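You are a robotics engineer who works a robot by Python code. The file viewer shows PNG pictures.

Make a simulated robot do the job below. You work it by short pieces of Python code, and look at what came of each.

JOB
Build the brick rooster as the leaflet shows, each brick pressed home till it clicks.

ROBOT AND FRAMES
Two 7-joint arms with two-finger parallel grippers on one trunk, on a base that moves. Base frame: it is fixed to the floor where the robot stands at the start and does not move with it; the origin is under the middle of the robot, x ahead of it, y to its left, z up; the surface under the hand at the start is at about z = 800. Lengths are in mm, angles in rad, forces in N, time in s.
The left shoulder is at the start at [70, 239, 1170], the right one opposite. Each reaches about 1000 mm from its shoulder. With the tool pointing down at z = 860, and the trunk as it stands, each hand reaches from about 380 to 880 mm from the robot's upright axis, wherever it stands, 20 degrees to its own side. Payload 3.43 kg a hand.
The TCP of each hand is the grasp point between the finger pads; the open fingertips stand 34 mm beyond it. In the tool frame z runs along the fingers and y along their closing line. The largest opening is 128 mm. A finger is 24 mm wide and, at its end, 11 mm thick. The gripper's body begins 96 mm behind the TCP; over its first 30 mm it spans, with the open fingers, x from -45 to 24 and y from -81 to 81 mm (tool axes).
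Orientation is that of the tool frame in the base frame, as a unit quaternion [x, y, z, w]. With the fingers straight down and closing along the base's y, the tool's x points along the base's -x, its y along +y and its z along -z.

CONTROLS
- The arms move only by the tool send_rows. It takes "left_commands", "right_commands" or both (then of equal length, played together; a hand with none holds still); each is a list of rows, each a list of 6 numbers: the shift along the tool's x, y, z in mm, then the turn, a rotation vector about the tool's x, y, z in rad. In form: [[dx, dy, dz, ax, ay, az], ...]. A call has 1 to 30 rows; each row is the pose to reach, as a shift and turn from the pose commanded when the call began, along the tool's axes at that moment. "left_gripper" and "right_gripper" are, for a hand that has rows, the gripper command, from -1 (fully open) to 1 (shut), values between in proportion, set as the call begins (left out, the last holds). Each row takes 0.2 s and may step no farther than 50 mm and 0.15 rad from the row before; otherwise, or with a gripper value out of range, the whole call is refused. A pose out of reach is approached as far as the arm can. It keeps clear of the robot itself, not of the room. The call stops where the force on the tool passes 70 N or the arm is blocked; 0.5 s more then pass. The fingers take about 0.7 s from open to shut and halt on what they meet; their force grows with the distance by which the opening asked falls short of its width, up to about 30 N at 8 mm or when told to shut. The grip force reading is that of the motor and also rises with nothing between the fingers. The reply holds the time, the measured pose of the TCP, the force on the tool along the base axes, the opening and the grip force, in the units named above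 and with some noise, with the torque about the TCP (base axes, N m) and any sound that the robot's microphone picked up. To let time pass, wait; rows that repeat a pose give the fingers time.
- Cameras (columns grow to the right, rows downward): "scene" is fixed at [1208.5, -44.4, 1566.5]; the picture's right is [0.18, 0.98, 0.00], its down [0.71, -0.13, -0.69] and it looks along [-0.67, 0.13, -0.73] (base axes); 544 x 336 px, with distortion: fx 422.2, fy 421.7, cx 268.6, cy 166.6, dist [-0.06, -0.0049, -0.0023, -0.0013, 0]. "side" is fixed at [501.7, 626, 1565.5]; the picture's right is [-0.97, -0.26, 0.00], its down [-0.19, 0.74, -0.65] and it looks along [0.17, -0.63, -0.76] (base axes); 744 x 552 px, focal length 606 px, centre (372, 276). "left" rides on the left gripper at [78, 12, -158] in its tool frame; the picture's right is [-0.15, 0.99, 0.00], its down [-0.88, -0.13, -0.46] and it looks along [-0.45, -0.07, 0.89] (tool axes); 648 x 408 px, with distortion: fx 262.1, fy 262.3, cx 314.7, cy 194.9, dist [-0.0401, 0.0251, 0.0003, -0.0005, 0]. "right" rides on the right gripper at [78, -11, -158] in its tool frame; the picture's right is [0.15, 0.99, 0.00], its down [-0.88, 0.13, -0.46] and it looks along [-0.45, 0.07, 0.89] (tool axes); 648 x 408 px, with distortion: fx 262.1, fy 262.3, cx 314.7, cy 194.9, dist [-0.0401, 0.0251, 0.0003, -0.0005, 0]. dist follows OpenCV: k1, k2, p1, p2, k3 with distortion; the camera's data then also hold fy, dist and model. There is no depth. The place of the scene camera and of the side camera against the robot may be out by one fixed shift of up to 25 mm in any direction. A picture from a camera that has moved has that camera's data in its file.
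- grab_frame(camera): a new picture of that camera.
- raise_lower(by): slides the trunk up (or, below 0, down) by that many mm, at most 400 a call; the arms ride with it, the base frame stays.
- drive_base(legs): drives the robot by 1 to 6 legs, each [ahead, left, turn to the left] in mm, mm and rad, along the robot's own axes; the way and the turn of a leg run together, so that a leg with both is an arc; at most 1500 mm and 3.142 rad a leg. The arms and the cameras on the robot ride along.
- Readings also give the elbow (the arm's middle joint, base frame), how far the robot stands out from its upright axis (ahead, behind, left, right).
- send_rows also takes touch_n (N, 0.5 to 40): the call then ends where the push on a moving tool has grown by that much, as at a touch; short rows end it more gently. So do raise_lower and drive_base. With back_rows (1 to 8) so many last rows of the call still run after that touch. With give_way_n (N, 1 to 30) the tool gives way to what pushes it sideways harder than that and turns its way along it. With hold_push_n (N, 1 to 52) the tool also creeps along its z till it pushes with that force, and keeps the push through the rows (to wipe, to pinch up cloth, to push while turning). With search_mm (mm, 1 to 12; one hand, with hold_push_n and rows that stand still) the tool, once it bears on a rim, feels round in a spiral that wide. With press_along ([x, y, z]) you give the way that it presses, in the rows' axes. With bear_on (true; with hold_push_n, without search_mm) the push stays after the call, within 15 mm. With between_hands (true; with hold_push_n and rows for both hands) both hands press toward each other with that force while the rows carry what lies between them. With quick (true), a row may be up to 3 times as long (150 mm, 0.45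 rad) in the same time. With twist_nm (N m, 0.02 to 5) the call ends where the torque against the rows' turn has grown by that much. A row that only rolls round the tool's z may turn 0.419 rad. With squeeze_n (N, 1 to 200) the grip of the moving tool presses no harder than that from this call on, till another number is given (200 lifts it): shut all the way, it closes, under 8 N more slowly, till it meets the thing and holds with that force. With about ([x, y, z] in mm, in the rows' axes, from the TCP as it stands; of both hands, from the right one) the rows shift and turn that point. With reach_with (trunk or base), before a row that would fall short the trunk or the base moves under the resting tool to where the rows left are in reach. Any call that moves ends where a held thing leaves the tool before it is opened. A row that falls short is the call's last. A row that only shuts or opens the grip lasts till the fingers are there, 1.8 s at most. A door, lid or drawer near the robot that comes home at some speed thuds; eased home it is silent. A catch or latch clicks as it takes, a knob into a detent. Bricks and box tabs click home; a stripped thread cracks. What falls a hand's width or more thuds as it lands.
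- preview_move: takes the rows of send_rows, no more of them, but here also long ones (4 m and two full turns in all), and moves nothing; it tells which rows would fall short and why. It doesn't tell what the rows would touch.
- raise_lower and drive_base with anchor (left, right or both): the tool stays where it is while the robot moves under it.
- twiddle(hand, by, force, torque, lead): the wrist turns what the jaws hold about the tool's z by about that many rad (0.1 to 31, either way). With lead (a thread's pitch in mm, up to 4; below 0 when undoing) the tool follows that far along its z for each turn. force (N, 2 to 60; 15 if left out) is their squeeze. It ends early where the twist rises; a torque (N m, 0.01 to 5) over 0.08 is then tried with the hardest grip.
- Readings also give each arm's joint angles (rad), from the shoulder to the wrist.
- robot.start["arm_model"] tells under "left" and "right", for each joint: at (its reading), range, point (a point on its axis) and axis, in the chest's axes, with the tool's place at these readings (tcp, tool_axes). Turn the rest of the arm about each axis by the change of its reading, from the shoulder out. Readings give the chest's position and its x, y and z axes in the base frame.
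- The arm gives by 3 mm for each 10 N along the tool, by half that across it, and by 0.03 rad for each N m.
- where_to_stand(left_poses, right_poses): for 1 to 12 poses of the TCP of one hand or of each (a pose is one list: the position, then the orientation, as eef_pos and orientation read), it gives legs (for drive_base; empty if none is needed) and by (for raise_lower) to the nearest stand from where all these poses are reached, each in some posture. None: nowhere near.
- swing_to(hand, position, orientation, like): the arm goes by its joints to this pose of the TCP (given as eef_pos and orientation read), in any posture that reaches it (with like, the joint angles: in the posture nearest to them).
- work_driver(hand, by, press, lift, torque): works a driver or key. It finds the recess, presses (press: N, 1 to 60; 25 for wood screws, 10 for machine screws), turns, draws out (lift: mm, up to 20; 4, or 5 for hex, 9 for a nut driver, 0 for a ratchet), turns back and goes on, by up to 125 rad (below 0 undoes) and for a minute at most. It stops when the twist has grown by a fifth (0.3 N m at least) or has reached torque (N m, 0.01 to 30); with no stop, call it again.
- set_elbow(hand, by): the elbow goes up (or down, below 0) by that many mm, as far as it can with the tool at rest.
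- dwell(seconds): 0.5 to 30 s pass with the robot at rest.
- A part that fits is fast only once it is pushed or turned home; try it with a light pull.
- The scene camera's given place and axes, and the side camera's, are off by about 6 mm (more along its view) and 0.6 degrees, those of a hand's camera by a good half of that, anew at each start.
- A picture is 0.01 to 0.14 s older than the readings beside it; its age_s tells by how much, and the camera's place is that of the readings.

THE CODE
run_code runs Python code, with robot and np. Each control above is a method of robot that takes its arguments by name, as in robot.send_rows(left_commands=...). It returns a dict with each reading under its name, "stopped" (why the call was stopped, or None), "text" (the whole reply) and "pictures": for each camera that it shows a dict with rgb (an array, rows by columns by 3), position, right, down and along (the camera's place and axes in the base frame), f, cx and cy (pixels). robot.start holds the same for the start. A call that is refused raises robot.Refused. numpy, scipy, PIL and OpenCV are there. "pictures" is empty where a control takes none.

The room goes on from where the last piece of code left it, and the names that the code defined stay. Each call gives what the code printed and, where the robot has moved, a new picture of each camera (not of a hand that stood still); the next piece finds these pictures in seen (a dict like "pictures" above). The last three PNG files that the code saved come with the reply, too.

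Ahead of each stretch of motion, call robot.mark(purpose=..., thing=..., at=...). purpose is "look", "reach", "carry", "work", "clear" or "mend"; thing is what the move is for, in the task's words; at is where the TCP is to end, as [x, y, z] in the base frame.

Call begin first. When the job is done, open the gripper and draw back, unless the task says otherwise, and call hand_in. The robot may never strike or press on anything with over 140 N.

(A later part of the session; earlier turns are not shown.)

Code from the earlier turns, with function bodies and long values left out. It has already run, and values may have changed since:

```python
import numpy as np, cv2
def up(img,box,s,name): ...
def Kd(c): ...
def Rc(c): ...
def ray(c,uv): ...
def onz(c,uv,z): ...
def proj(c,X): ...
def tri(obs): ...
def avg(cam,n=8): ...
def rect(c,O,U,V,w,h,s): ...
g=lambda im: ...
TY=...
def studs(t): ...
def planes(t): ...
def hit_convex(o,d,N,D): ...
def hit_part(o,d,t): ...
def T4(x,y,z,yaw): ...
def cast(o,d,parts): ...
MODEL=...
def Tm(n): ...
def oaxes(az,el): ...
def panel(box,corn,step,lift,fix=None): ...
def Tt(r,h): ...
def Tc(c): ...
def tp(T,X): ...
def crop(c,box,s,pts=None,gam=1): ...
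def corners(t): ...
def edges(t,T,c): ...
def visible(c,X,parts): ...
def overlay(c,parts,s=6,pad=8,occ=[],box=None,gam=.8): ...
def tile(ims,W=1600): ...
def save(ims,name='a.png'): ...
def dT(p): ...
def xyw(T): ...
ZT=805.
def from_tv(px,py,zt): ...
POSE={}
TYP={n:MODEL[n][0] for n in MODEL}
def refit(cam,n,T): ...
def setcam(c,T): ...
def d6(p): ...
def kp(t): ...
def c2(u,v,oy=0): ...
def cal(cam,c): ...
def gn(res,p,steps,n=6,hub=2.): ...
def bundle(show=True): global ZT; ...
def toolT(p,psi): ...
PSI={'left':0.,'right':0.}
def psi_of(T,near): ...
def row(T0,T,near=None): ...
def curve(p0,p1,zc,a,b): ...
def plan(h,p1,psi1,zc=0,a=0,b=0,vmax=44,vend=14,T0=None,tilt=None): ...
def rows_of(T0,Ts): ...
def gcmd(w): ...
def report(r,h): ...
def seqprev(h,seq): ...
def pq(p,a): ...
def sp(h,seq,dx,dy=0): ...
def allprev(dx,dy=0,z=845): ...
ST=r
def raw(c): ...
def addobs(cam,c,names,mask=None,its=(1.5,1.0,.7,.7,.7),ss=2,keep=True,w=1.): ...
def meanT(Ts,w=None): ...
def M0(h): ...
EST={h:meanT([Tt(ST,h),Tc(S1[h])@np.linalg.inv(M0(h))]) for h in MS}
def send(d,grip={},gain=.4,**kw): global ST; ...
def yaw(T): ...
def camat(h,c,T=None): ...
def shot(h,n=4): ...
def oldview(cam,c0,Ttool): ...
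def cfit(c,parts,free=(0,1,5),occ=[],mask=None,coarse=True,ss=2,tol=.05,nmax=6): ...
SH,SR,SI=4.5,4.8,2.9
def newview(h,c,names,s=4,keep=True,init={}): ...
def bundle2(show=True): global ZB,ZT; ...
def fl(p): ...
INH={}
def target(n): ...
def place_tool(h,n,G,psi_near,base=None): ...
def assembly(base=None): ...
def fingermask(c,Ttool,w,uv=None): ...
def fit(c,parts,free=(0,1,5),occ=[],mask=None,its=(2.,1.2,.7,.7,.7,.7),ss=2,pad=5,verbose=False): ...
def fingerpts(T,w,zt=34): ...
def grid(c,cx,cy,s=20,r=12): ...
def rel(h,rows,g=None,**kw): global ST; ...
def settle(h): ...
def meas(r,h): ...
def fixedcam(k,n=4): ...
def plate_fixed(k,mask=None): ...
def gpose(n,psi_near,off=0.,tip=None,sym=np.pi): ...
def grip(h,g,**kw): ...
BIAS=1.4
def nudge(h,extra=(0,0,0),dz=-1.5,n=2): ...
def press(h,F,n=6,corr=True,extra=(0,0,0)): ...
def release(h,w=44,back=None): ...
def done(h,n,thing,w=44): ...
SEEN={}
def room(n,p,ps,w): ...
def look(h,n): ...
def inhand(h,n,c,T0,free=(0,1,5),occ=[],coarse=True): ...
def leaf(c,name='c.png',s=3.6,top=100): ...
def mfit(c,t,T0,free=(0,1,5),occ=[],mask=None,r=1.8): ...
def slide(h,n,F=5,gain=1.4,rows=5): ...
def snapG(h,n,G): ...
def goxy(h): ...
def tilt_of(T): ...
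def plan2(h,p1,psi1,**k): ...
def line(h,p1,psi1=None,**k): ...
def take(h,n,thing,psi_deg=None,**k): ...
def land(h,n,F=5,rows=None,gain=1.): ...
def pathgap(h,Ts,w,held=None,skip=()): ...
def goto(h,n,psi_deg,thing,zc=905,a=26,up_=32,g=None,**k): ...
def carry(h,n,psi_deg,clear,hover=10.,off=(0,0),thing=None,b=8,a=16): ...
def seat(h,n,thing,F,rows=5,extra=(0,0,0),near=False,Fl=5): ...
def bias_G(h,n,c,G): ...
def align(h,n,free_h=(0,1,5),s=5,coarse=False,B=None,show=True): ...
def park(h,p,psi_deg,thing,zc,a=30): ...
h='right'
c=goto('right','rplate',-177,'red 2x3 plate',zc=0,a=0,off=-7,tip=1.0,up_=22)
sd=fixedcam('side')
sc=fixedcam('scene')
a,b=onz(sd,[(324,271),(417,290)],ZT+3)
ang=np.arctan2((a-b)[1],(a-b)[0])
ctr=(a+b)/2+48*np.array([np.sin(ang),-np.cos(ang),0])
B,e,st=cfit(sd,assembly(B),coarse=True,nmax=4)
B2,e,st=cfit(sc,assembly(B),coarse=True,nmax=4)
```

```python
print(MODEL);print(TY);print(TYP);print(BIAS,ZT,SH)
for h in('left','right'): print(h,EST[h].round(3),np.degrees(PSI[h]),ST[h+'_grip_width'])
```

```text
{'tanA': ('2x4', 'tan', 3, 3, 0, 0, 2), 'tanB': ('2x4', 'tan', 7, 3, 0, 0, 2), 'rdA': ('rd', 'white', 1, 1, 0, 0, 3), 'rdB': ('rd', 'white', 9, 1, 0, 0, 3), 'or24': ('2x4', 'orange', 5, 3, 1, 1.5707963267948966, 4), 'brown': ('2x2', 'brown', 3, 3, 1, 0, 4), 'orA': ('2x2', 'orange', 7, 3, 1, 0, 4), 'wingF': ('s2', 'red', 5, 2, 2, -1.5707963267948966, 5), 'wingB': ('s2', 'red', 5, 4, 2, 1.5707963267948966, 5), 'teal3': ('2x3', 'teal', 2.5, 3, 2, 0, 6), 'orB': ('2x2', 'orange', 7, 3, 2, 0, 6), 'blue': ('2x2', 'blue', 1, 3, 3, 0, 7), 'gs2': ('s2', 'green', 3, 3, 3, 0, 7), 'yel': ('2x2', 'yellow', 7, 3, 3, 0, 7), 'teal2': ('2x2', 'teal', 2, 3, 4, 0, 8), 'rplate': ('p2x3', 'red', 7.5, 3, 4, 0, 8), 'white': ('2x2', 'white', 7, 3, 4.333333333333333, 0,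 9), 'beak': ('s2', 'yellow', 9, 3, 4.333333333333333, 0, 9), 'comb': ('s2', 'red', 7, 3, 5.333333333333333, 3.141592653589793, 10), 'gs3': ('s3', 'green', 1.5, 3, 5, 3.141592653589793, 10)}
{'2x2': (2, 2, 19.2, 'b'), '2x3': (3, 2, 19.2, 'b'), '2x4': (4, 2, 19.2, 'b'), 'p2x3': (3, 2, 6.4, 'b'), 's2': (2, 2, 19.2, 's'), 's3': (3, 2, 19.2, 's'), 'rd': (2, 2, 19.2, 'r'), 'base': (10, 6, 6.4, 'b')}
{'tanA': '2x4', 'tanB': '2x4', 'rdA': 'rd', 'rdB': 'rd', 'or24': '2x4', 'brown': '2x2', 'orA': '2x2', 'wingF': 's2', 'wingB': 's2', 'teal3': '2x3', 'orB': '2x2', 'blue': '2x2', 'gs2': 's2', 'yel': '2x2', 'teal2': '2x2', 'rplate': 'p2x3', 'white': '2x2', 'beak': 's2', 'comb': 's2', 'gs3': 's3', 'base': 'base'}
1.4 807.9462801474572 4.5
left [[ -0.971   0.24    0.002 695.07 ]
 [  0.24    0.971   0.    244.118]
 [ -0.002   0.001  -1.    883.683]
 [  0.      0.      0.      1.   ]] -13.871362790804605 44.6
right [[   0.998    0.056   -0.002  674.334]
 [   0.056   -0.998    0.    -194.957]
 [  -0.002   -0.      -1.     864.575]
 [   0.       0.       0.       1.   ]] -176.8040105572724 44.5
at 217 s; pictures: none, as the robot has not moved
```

```python
h='right';n='rplate'
print(xyw(SEEN[n]),xyw(POSE[n]))
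c=take('right','rplate','red 2x3 plate',off=-7,tip=1.2)
print('tip over board',EST[h][2,3]-34-ZT,INH[h].round(2))
```

```text
[ 681.5  -191.45  807.95    3.21] [ 683.52 -192.24  807.95    3.12]
t=217.8 right pos [ 674.3 -192.   844. ] psi -176.79 zaxis [0. 0.] F [0.5, -1.5, 2.4] M [-0.02, -0.03, -0.05] w 44.5 0.0 stopped None
    ["right joints allow a turn about the tool's z of: [2.094, -4.014]"]
    rows 2 meas-aim [-0.3 -0.8  0.5] [-0.1 -0.7 -0.3] est [ 674.3 -192.5  843.5] j [1.288, 0.656, -1.454, 1.763, -1.805, 1.553, 1.038]
t=218.5 right pos [ 674.3 -191.8  844. ] psi -176.79 zaxis [0. 0.] F [-0.6, -0.1, 3.8] M [0.02, 0.0, 0.04] w 30.4 29.5 stopped None
    ["right joints allow a turn about the tool's z of: [2.094, -4.014]"]
    rows 1 meas-aim [-0.   0.1  0.1] [-0.  -0.2 -0. ] est [ 674.3 -192.4  843.6] j [1.288, 0.656, -1.454, 1.761, -1.805, 1.553, 1.037]
in hand rplate tool xyz [ 7.76 -0.01 35.61] rot [ 0.    0.   -0.23] xaxis [ 1.     0.004 -0.   ] 0.06 0.02
moved [ 0.49 -0.55  0.   -0.23]
in hand rplate tool xyz [ 8.46 -0.07 33.61] rot [ 0.   -0.   -0.04] xaxis [ 1.     0.004 -0.   ] 0.06 0.03
tip over board 1.6131366499507749 [[ 1.    0.   -0.    8.46]
 [ 0.   -1.    0.   -0.07]
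 [-0.   -0.   -1.   33.61]
 [ 0.    0.    0.    1.  ]]
at 219 s; pictures: scene, right, side, b.png
```

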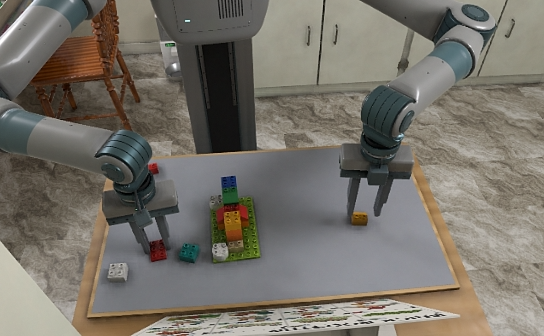

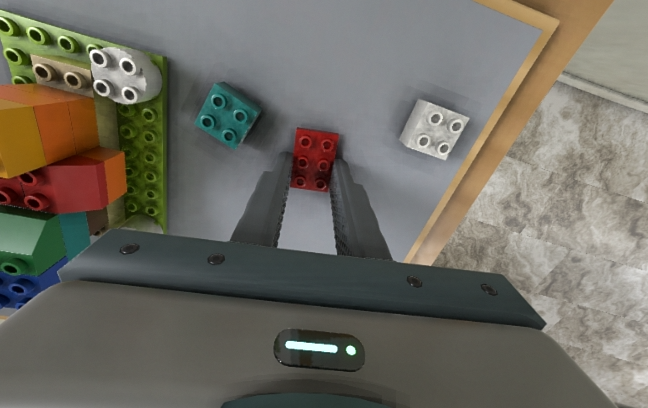

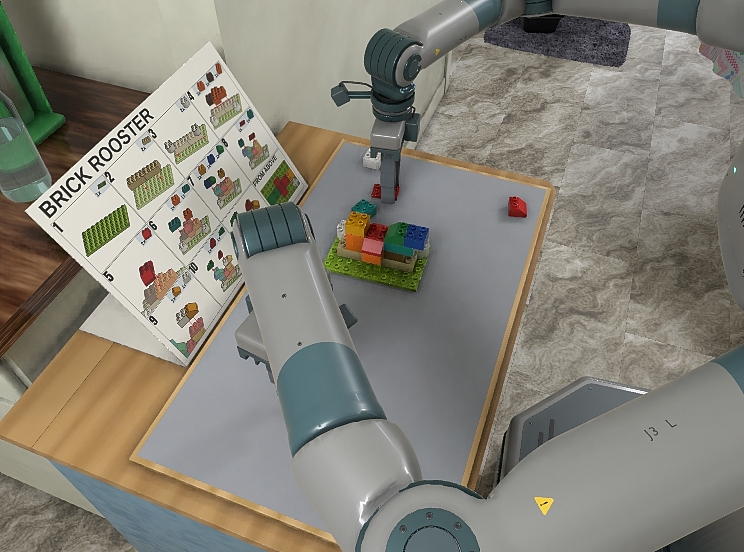

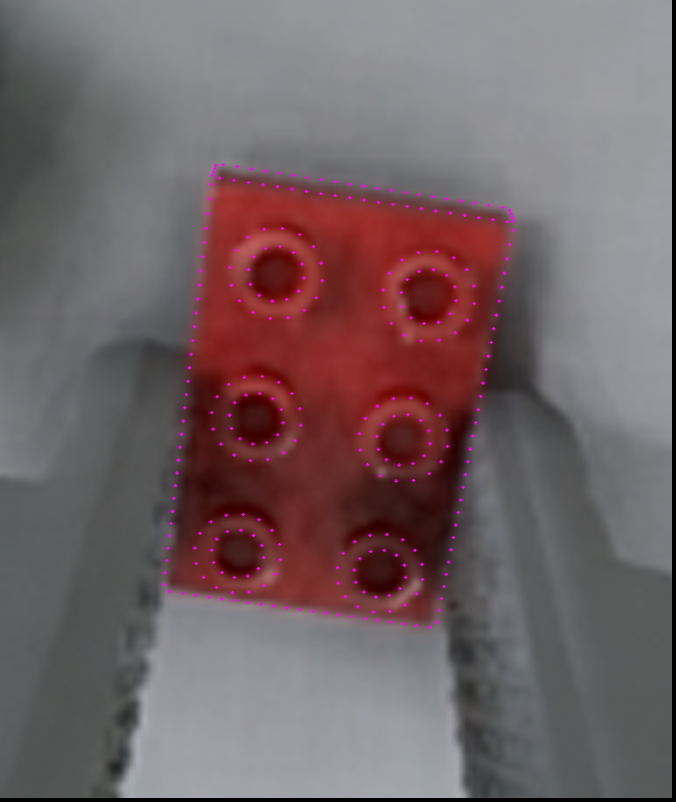

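```python
carry('right','rplate',-183,ZT+112,thing='red 2x3 plate',a=22)
align('right','rplate')
```

```text
every row is in reach
path gap (18.6, 'yel') leaflet 109
t=220.8 right pos [691.  -28.3 935.4] psi -182.41 zaxis [ 6.  -0.1] F [0.0, 1.3, -0.4] M [-0.03, 0.03, 0.01] w 30.4 29.8 stopped None
    ["right joints allow a turn about the tool's z of: [1.745, -4.189]"]
    rows 9 meas-aim [ 2.1  2.5 -0.9] [-0.8 -6.5  5.4] est [690.1 -28.4 935.8] j [1.445, 0.309, -1.424, 1.606, -1.696, 1.679, 1.319]
plate [-0.1   0.35  1.86 -0.11] 0.064 0.02
in hand rplate tool xyz [ 8.32 -0.14 33.61] rot [-0.   0.  -0.1] xaxis [ 1.     0.003 -0.   ] 0.075 0.01
   slip [-0.14 -0.07  0.  ]
TO GO [-1.95 -1.76 -9.3 ] turn -0.37 tilt [-5.3  0.6]
at 221 s; pictures: scene, right, side, a.png
```

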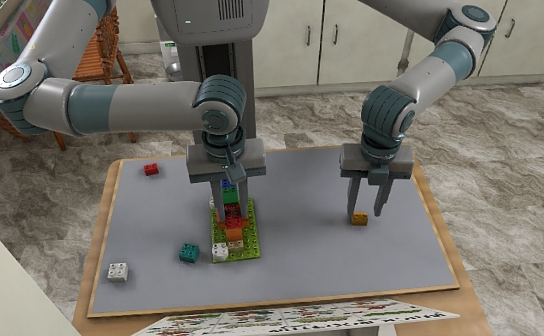

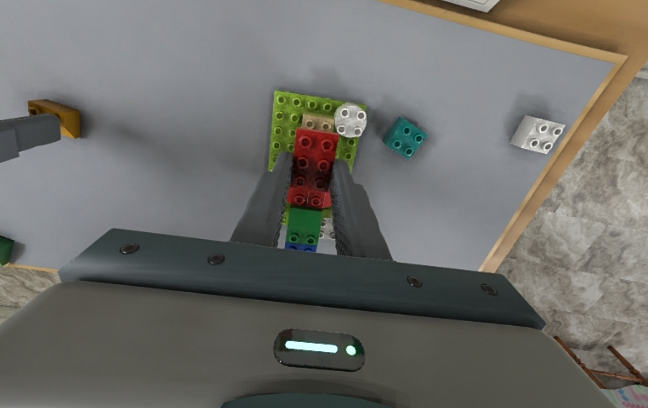

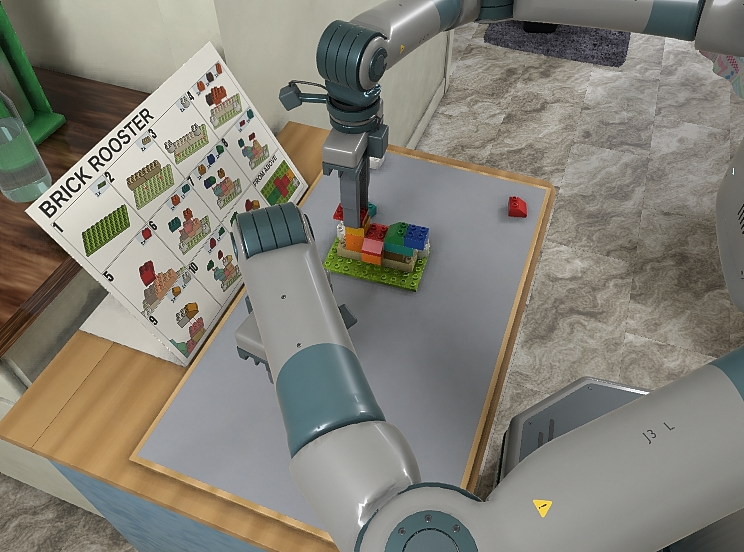

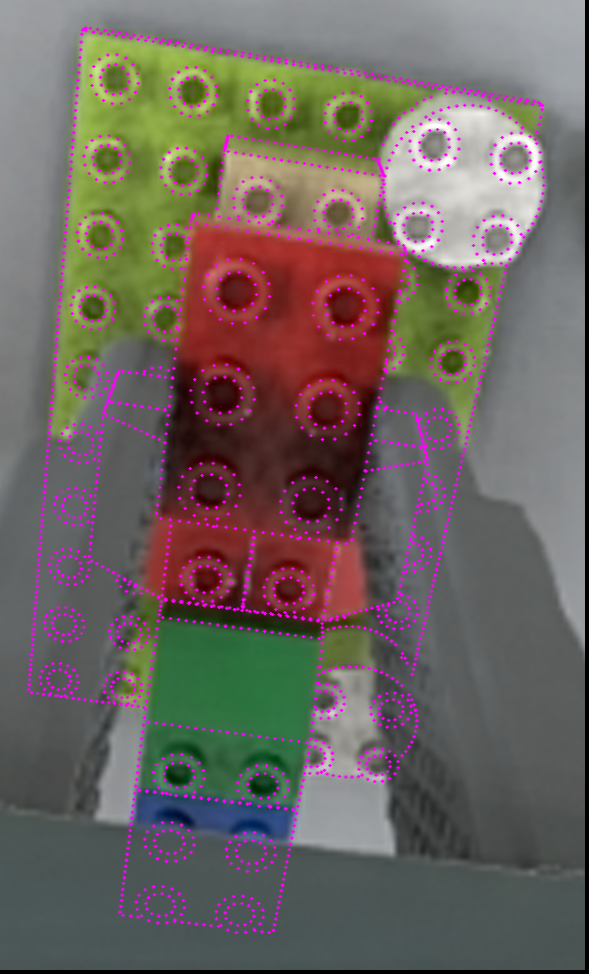

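```python
ok=seat('right','rplate','red 2x3 plate',20)
```

```text
t=222.0 right pos [688.4 -29.5 931.9] psi -182.86 zaxis [ 7.9 -2.2] F [0.9, -1.3, 6.5] M [0.06, -0.04, 0.0] w 30.4 30.3 stopped None
    ["right joints allow a turn about the tool's z of: [1.745, -4.189]"]
    est [688.4 -29.4 931.7] mean F [0.06, -0.61, 1.96]
plate [ 1.31  1.02  2.56 -0.13] 0.064 0.01
in hand rplate tool xyz [ 8.3  -0.17 33.61] rot [-0.    0.    0.01] xaxis [ 1.     0.001 -0.   ] 0.075 0.01
   slip [-0.16 -0.1   0.  ]
TO GO [ 1.03 -0.06 -4.73] turn 0.03 tilt [-8.3  1. ]
t=223.2 right pos [688.8 -30.1 930.4] psi -182.86 zaxis [ 3.9 -2.1] F [-0.8, 0.1, 2.6] M [0.01, 0.06, 0.02] w 30.4 30.2 stopped None
    ["right joints allow a turn about the tool's z of: [1.745, -4.189]"]
    est [688.6 -29.6 930.1] mean F None
plate [ 0.28  1.2   1.66 -0.02] 0.063 0.0
in hand rplate tool xyz [ 8.33 -0.16 33.61] rot [ 0.    0.   -0.04] xaxis [ 1.     0.002 -0.   ] 0.073 0.01
   slip [-0.13 -0.09  0.  ]
TO GO [ 0.03  0.4  -3.68] turn 0.10 tilt [-3.8  1.5]
t=224.4 right pos [689.2 -30.2 926.6] psi -182.86 zaxis [ 4.  -0.1] F [-2.7, -2.1, 19.2] M [-0.05, 0.16, 0.02] w 30.4 29.9 stopped None
    ["right joints allow a turn about the tool's z of: [1.745, -4.189]", 'heard: click']
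    est [688.5 -30.4 927.1] mean F [-2.46, -0.75, 11.31]
sank 3.0 of 3.7 CLICK
plate [ 0.14  0.41  2.19 -0.04] 0.062 0.01
in hand rplate tool xyz [ 8.31 -0.16 33.61] rot [ 0.   -0.   -0.03] xaxis [ 1.     0.002 -0.   ] 0.072 0.02
   slip [-0.15 -0.09  0.  ]
TO GO [-0.09  0.34 -0.37] turn 0.11 tilt [-3.7 -0.3]
CLICKED
at 224 s; pictures: scene, right, side, a.png
```

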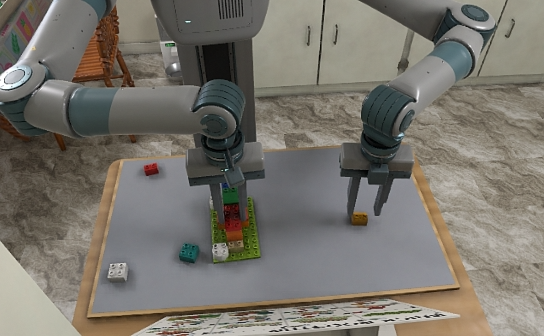

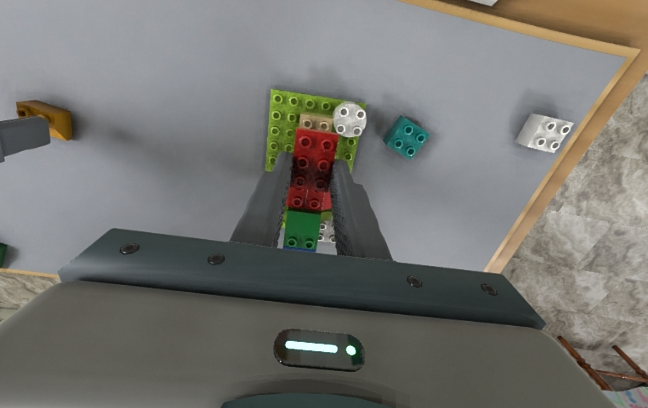

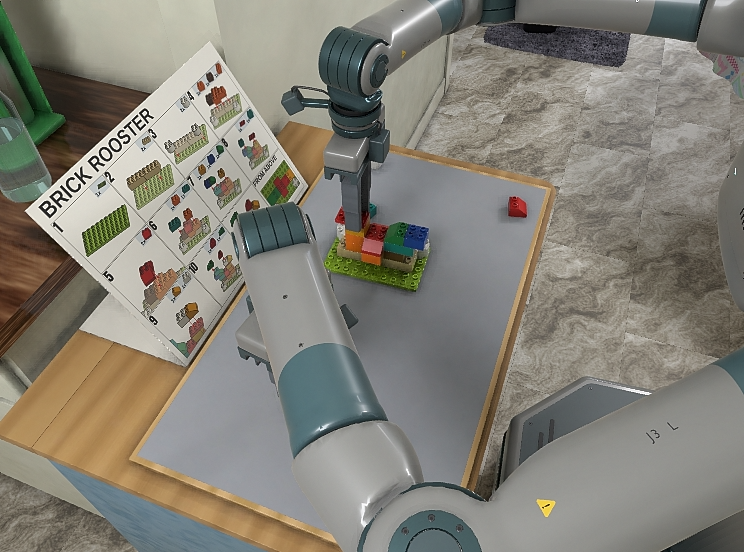

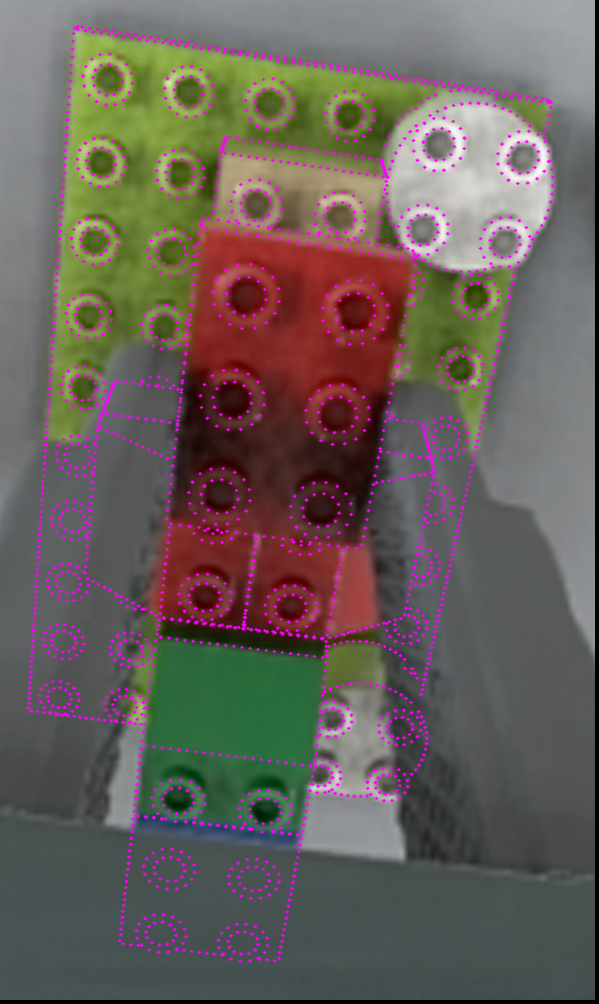

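```python
done('right','rplate','red 2x3 plate',44)
p,ps=gpose('teal2',-204,sym=np.pi/2);print(p,np.degrees(ps),room('teal2',p,ps,44))
c=goto('right','teal2',-204,'teal 2x2 brick',zc=957,a=22,sym=np.pi/2)
```

```text
t=225.1 right pos [689.4 -30.1 926.6] psi -182.86 zaxis [ 2. -0.] F [-4.3, -0.7, 6.8] M [0.01, 0.11, -0.03] w 30.4 29.4 stopped None
    ["right joints allow a turn about the tool's z of: [1.745, -4.189]"]
    est [689.5 -29.6 926.7] mean F None
t=226.0 right pos [689.4 -30.2 926.6] psi -182.75 zaxis [-0. -2.] F [-1.1, 0.1, 0.4] M [0.01, 0.01, 0.0] w 43.8 0.0 stopped None
    ["right joints allow a turn about the tool's z of: [1.745, -4.189]"]
    est [689.5 -29.8 926.7] mean F [0.13, 0.04, 0.07]
[ 706.85  -126.829  850.946] -204.08794002573927 []
every row is in reach
path gap (13.1, 'rplate') leaflet 115
path gap (99, '') leaflet 99
t=228.0 right pos [ 705.9 -127.   882.9] psi -204.37 zaxis [ 5.9 -1.3] F [0.6, -0.7, -0.6] M [-0.02, 0.01, 0.01] w 43.8 0.1 stopped None
    ["right joints allow a turn about the tool's z of: [1.571, -4.538]"]
    rows 7 meas-aim [-1.2  0.1 -0.1] [-0.8 -6.2 -3.9] est [ 705.7 -126.7  882.9] j [1.356, 0.496, -1.428, 1.641, -1.766, 1.62, 1.548]
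seen teal2 [-1.78  0.17  0.   -0.22] 0.051 0.01
at 228 s; pictures: scene, right, side, a.png
```

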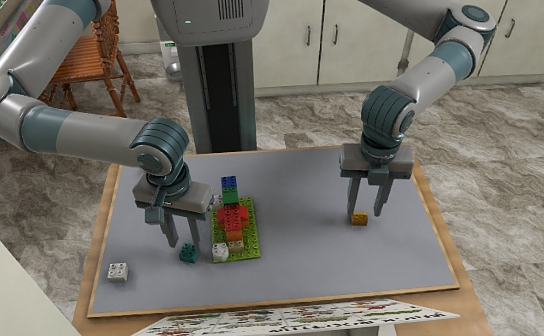

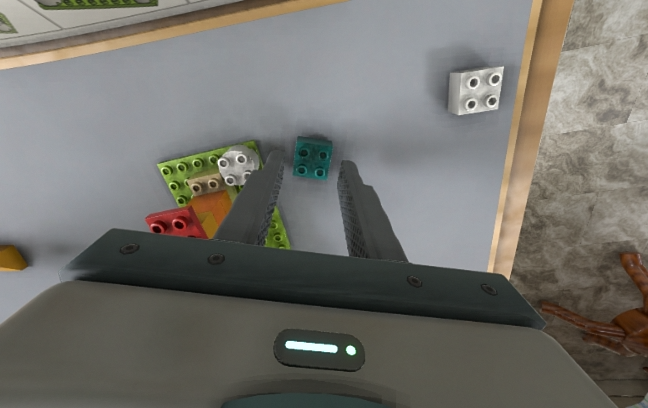

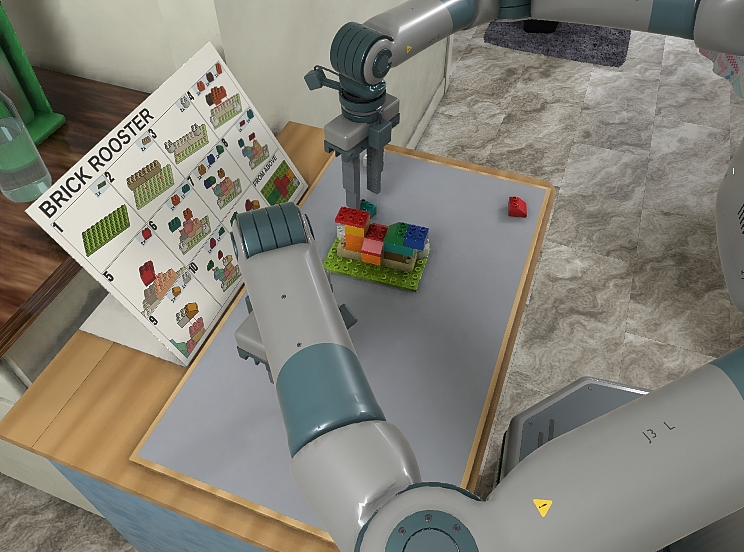

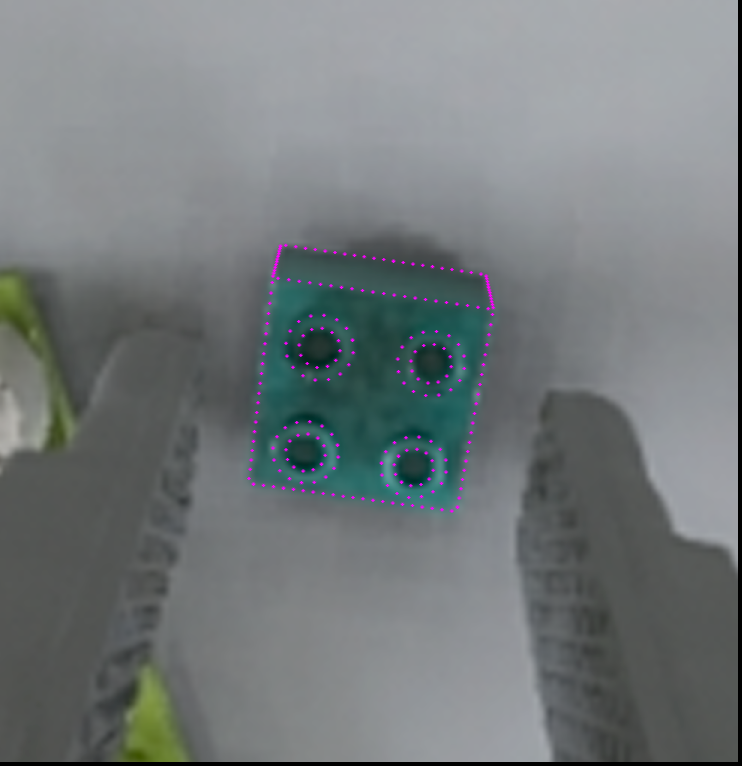

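```python
c=take('right','teal2','teal 2x2 brick',sym=np.pi/2)
carry('right','teal2',-183,ZT+114,thing='teal 2x2 brick',a=24)
align('right','teal2')
```

```text
t=229.0 right pos [ 705.  -126.2  851.1] psi -204.35 zaxis [-4.3 -1.1] F [-0.4, 0.1, -0.2] M [0.01, -0.01, -0.01] w 43.8 0.1 stopped None
    ["right joints allow a turn about the tool's z of: [1.571, -4.538]"]
    rows 3 meas-aim [0.4 0.4 0. ] [ 0.4  7.3 -0.1] est [ 705.4 -126.3  851. ] j [1.314, 0.49, -1.445, 1.614, -1.796, 1.583, 1.529]
t=229.7 right pos [ 704.5 -126.2  850.9] psi -204.35 zaxis [-0.4 -2. ] F [-0.8, 0.3, 0.7] M [-0.03, 0.02, 0.05] w 30.3 30.0 stopped None
    ["right joints allow a turn about the tool's z of: [1.571, -4.538]"]
    rows 1 meas-aim [-0.8  0.1  0.1] [-1.6 -2.6 -0.3] est [ 705.  -126.3  851. ] j [1.314, 0.492, -1.445, 1.62, -1.801, 1.583, 1.534]
in hand teal2 tool xyz [-0.45  0.03 43.07] rot [0.   0.   0.14] xaxis [ 1.    -0.003 -0.001] 0.06 0.01
moved [-0.6   0.49  0.    0.15]
in hand teal2 tool xyz [ 0.41 -0.03 41.07] rot [-0.    0.    0.14] xaxis [ 1.    -0.005 -0.001] 0.059 0.02
every row is in reach
path gap (18.9, 'blue') leaflet 101
t=232.0 right pos [609.8 -27.9 944.6] psi -182.75 zaxis [-1.9  4. ] F [0.5, -0.3, 0.7] M [0.02, 0.01, 0.01] w 30.3 30.2 stopped None
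    ["right joints allow a turn about the tool's z of: [1.396, -4.538]"]
    rows 9 meas-aim [ 0.1 -1.   0.3] [3.9 1.1 1.9] est [608.8 -26.9 944.2] j [1.424, 0.354, -1.401, 1.881, -1.669, 1.719, 1.553]
plate [-0.12  0.16  1.42  0.  ] 0.053 0.06
in hand teal2 tool xyz [ 0.03 -0.2  41.07] rot [ 0.   -0.    0.02] xaxis [ 1.    -0.001 -0.001] 0.057 0.02
   slip [-0.37 -0.17  0.  ]
TO GO [  0.03   0.81 -10.48] turn -0.02 tilt [ 0.8 -4.2]
at 232 s; pictures: scene, right, side, b.png, a.png
```

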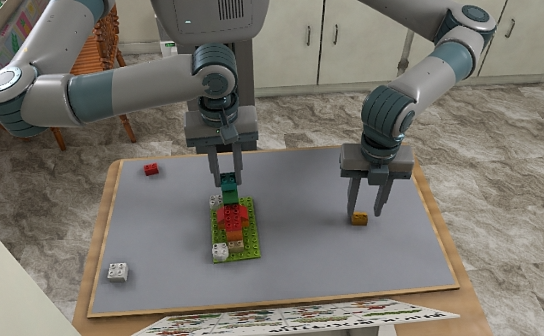

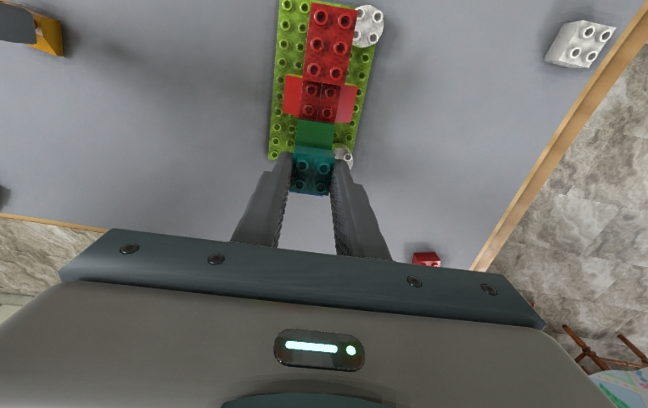

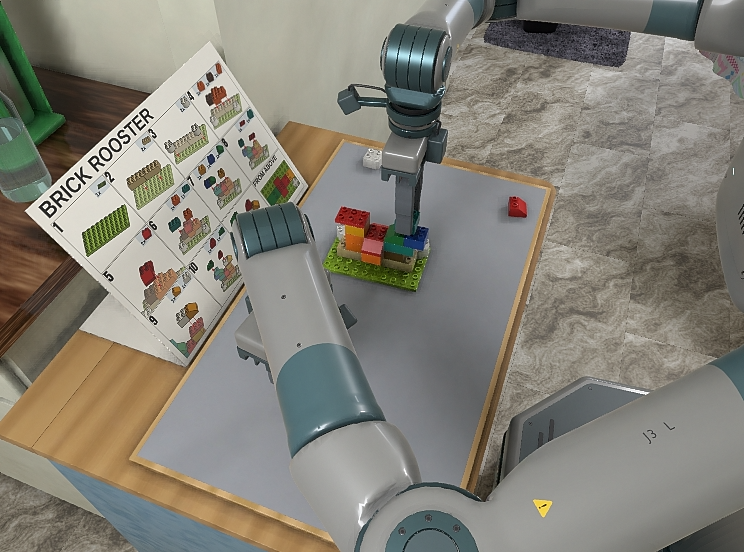

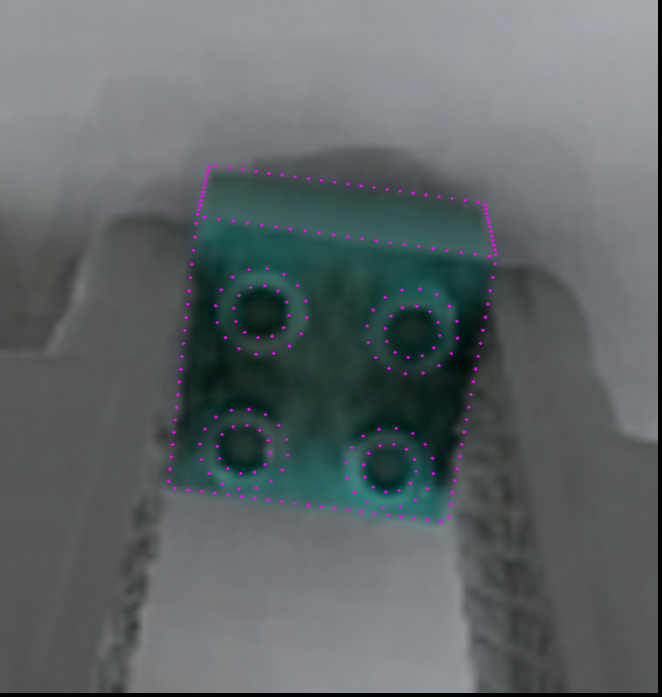

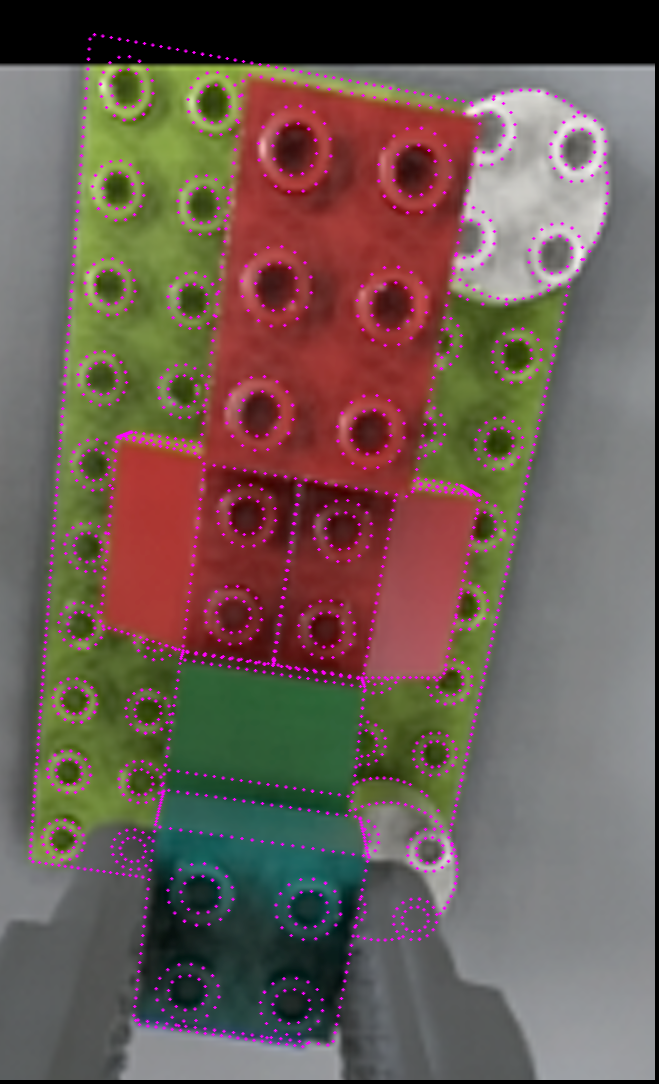

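```python
ok=seat('right','teal2','teal 2x2 brick',20)
```

```text
t=233.4 right pos [609.  -25.6 937.4] psi -182.75 zaxis [0.1 4. ] F [0.9, -1.4, 5.5] M [-0.04, 0.0, -0.01] w 30.3 30.3 stopped None
    ["right joints allow a turn about the tool's z of: [1.396, -4.538]"]
    est [608.7 -26.  937.6] mean F [-0.02, 0.06, 1.37]
plate [-0.09  0.27  2.05  0.03] 0.054 0.02
in hand teal2 tool xyz [ 0.04 -0.14 41.07] rot [ 0.    0.   -0.08] xaxis [ 1.     0.002 -0.001] 0.055 0.03
   slip [-0.36 -0.11  0.  ]
TO GO [-0.01  0.01 -3.42] turn 0.01 tilt [-1.3 -5.5]
t=234.6 right pos [608.9 -26.4 933.7] psi -182.75 zaxis [2. 2.] F [-0.4, -0.2, 19.7] M [-0.16, 0.05, 0.01] w 30.3 29.6 stopped None
    ["right joints allow a turn about the tool's z of: [1.396, -4.538]", 'heard: click']
    est [608.7 -26.  933.7] mean F [-0.2, -0.99, 12.66]
sank 3.9 of 3.4 CLICK
plate [-0.02  0.27  1.19 -0.01] 0.055 0.02
in hand teal2 tool xyz [ 0.   -0.13 41.07] rot [-0.   -0.   -0.14] xaxis [ 1.     0.004 -0.001] 0.055 0.01
   slip [-0.4 -0.1  0. ]
TO GO [ 0.1   0.07 -0.1 ] turn 0.03 tilt [-2.8 -3.4]
CLICKED
at 235 s; pictures: scene, right, side, a.png
```

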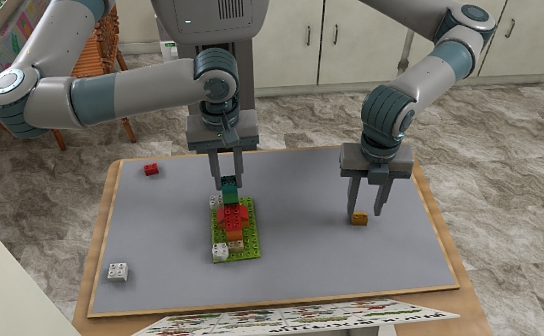

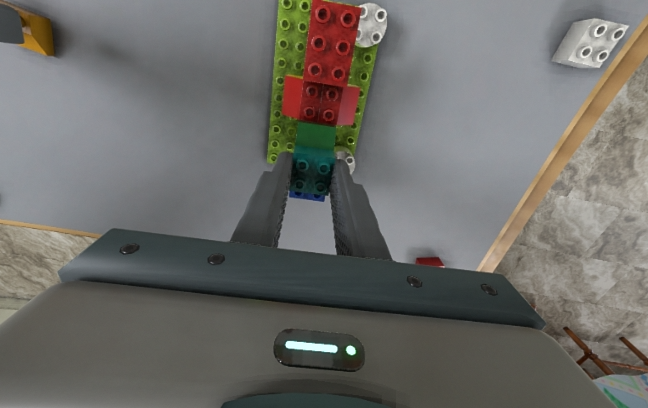

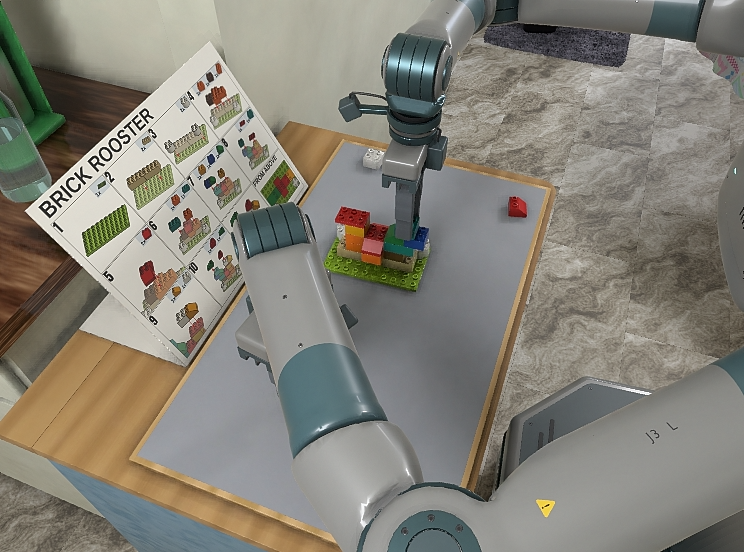

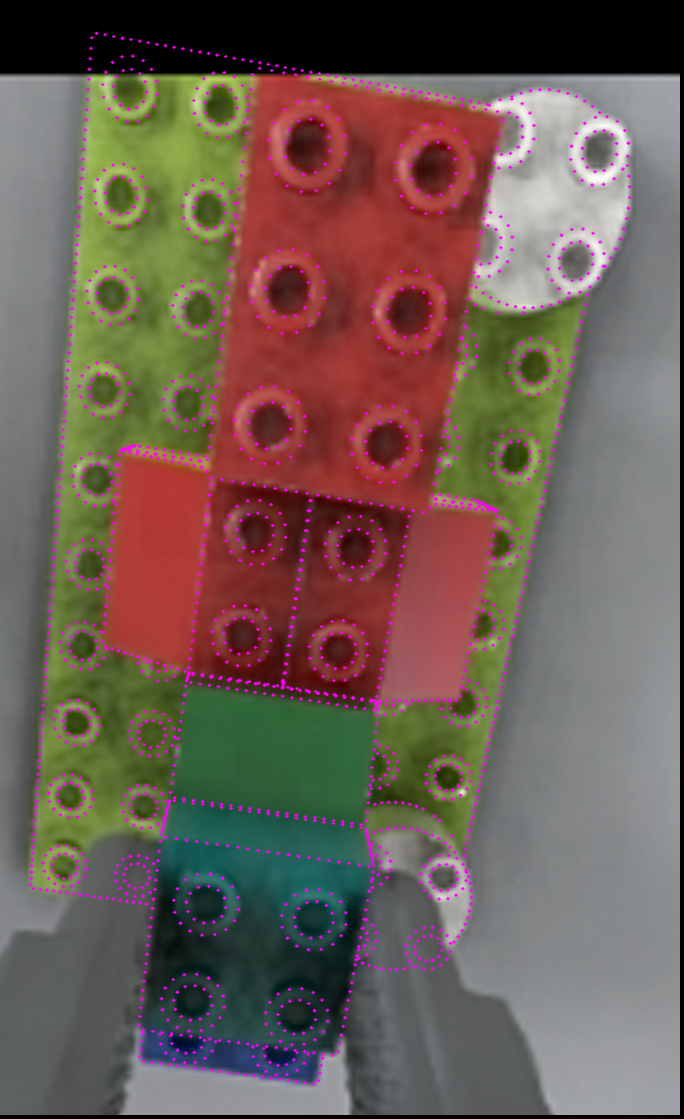

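```python
done('right','teal2','teal 2x2 brick',44)
c=goto('right','white',-187,'white 2x2 brick',zc=975,a=26,sym=np.pi/2)
EST['left']=meanT([EST['left'],meas(ST,'left')]);print(EST['left'].round(3))
c=shot('left');mask=fingermask(c,EST['left'],ST['left_grip_width']);T,e,st=mfit(c,TYP['beak'],POSE['beak'],mask=mask);print(xyw(T),xyw(POSE['beak']),e,st);SEEN['beak']=T
save([overlay(c,[(TYP['beak'],T)],6,40)],'c.png')
```

```text
t=235.3 right pos [609.1 -26.5 933.8] psi -182.64 zaxis [-2.  2.] F [-0.5, 1.9, 3.3] M [0.02, -0.04, -0.03] w 30.3 30.1 stopped None
    ["right joints allow a turn about the tool's z of: [1.396, -4.538]"]
    est [608.9 -26.1 933.8] mean F None
t=235.9 right pos [608.8 -26.9 933.5] psi -182.86 zaxis [-1.9  2. ] F [0.3, 0.2, 0.0] M [-0.01, 0.01, 0.01] w 44.6 0.1 stopped None
    ["right joints allow a turn about the tool's z of: [1.396, -4.538]"]
    est [609.  -26.9 933.4] mean F [-0.04, 0.43, 0.84]
every row is in reach
path gap (10.5, 'teal2') leaflet 93
path gap (99, '') leaflet 76
t=238.6 right pos [ 727.9 -271.9  884.2] psi -186.65 zaxis [0.1 2. ] F [0.2, -0.5, -0.2] M [0.0, 0.01, 0.01] w 44.6 0.0 stopped None
    ["right joints allow a turn about the tool's z of: [2.094, -3.84]"]
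    rows 11 meas-aim [ 1.1 -1.3  1. ] [ 1.1 -0.7 -1.7] est [ 727.7 -271.5  883.8] j [1.361, 0.731, -1.435, 1.588, -1.73, 1.562, 0.962]
seen white [-1.62  1.17  0.    0.17] 0.055 0.03
[[ -0.971   0.24    0.002 695.245]
 [  0.24    0.971   0.001 244.119]
 [ -0.002   0.001  -1.    884.081]
 [  0.      0.      0.      1.   ]]
[686.71 243.27 807.95 165.37] [686.9  244.56 807.95 166.17] 0.050559937953948975 0.0120268224751736
at 239 s; pictures: scene, right, side, a.png, c.png
```

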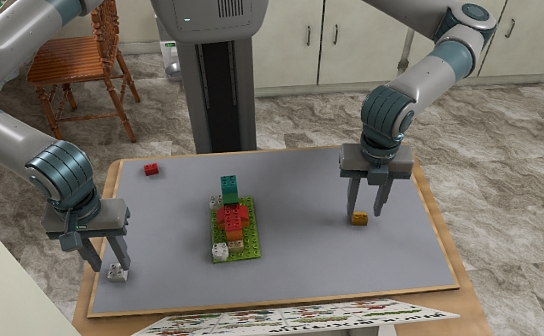

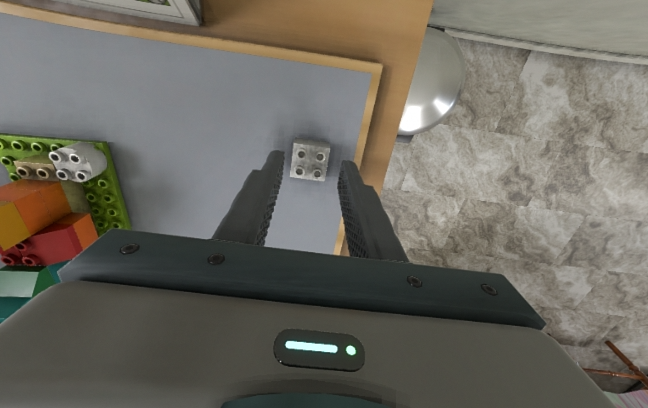

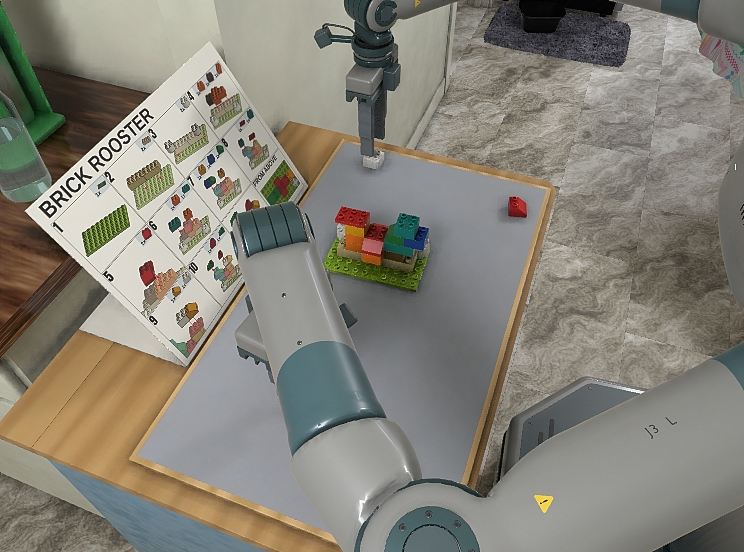

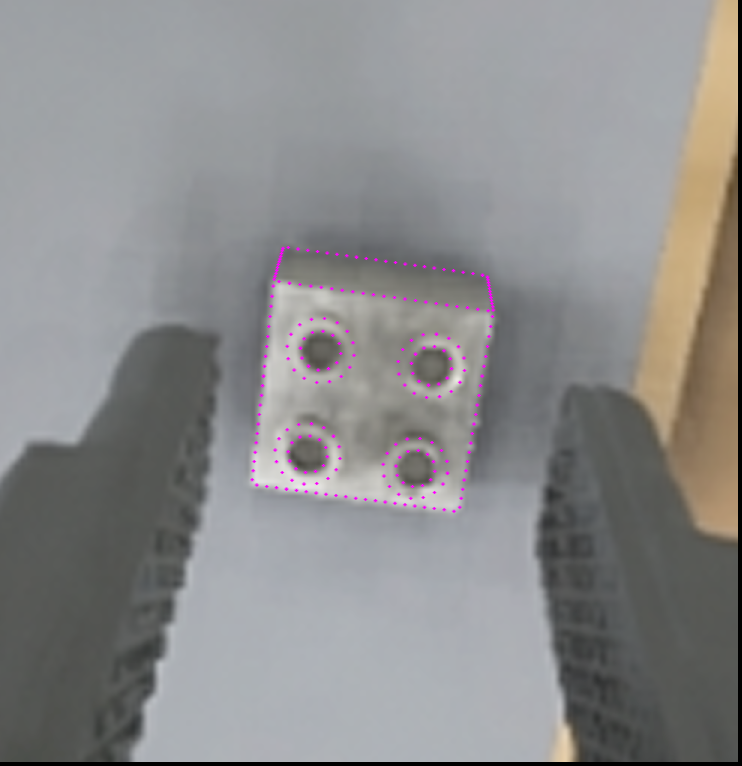

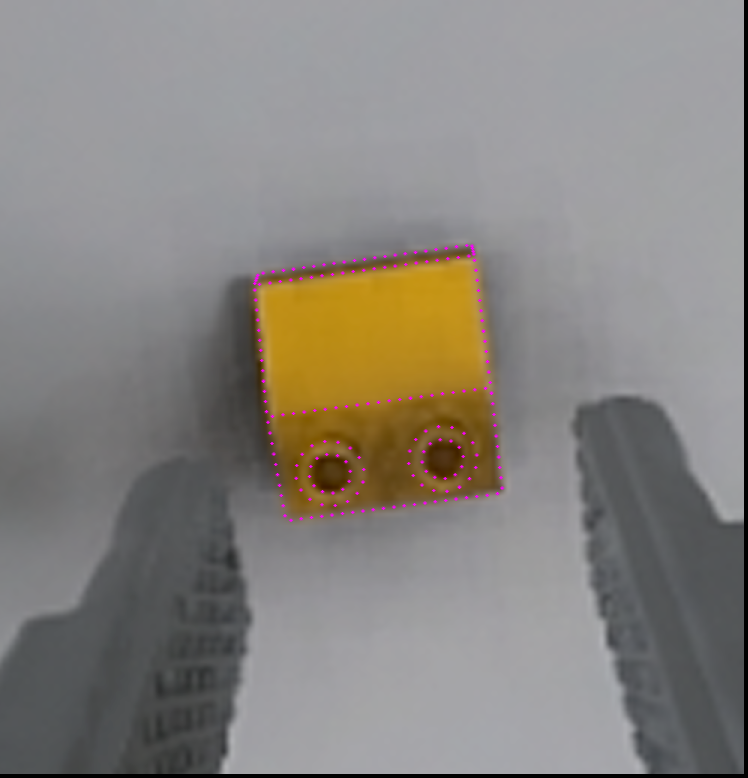

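```python
c=take('left','beak','yellow slope (beak)',off=-6.5,tip=8.5)
carry('left','beak',177,ZT+120,thing='yellow slope (beak)',a=22)
align('left','beak')
```

```text
t=239.9 left pos [692.4 241.3 850.3] psi -14.82 zaxis [0. 0.] F [-0.4, -0.3, 0.0] M [-0.02, -0.01, -0.05] w 44.6 0.1 stopped None
    ["left joints allow a turn about the tool's z of: [0.524, -5.585]"]
    rows 3 meas-aim [ 0.1 -1.2 -0.2] [-0.9 -0.2 -2.2] est [693.1 240.6 850.3] j [1.297, 0.73, -1.447, 1.71, -1.785, 1.538, -2.426]
t=240.6 left pos [692.5 241.6 850.4] psi -14.82 zaxis [-2.   0.3] F [-0.7, -0.8, 0.8] M [0.02, 0.02, 0.02] w 30.4 30.0 stopped None
    ["left joints allow a turn about the tool's z of: [0.524, -5.585]"]
    rows 1 meas-aim [0.1 0.1 0.1] [-0.1  1.7 -0.5] est [693.2 240.7 850.3] j [1.297, 0.73, -1.447, 1.709, -1.784, 1.538, -2.428]
in hand beak tool xyz [ 6.67 -0.37 42.35] rot [0.  0.  0.1] xaxis [ 1.    -0.004 -0.   ] 0.054 0.01
moved [-0.07 -1.26  0.    0.09]
in hand beak tool xyz [ 7.38 -0.3  40.34] rot [-0.    0.    0.06] xaxis [ 1.    -0.005 -0.   ] 0.056 0.02
every row is in reach
path gap (19.4, 'rplate') leaflet 147
t=246.5 left pos [713.7 -32.9 950. ] psi 177.25 zaxis [ 6.  -0.1] F [0.3, -0.6, -0.4] M [0.02, -0.01, -0.02] w 30.4 29.8 stopped None
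    ["left joints allow a turn about the tool's z of: [4.189, -1.92]"]
    rows 27 meas-aim [-0.2 -2.   0.5] [-0.6 -5.2  1.4] est [713.4 -32.8 950.1] j [1.433, 0.157, -1.37, 1.422, -1.744, 1.721, 1.194]
plate [ 0.52 -0.43  0.6   0.01] 0.06 0.07
in hand beak tool xyz [ 7.37 -0.36 40.34] rot [0.   0.   0.49] xaxis [ 1.    -0.008 -0.   ] 0.062 0.01
   slip [-0.01 -0.07  0.  ]
TO GO [  0.65   1.13 -11.27] turn -0.09 tilt [-4.8  0.6]
at 247 s; pictures: scene, left, side, b.png, a.png
```

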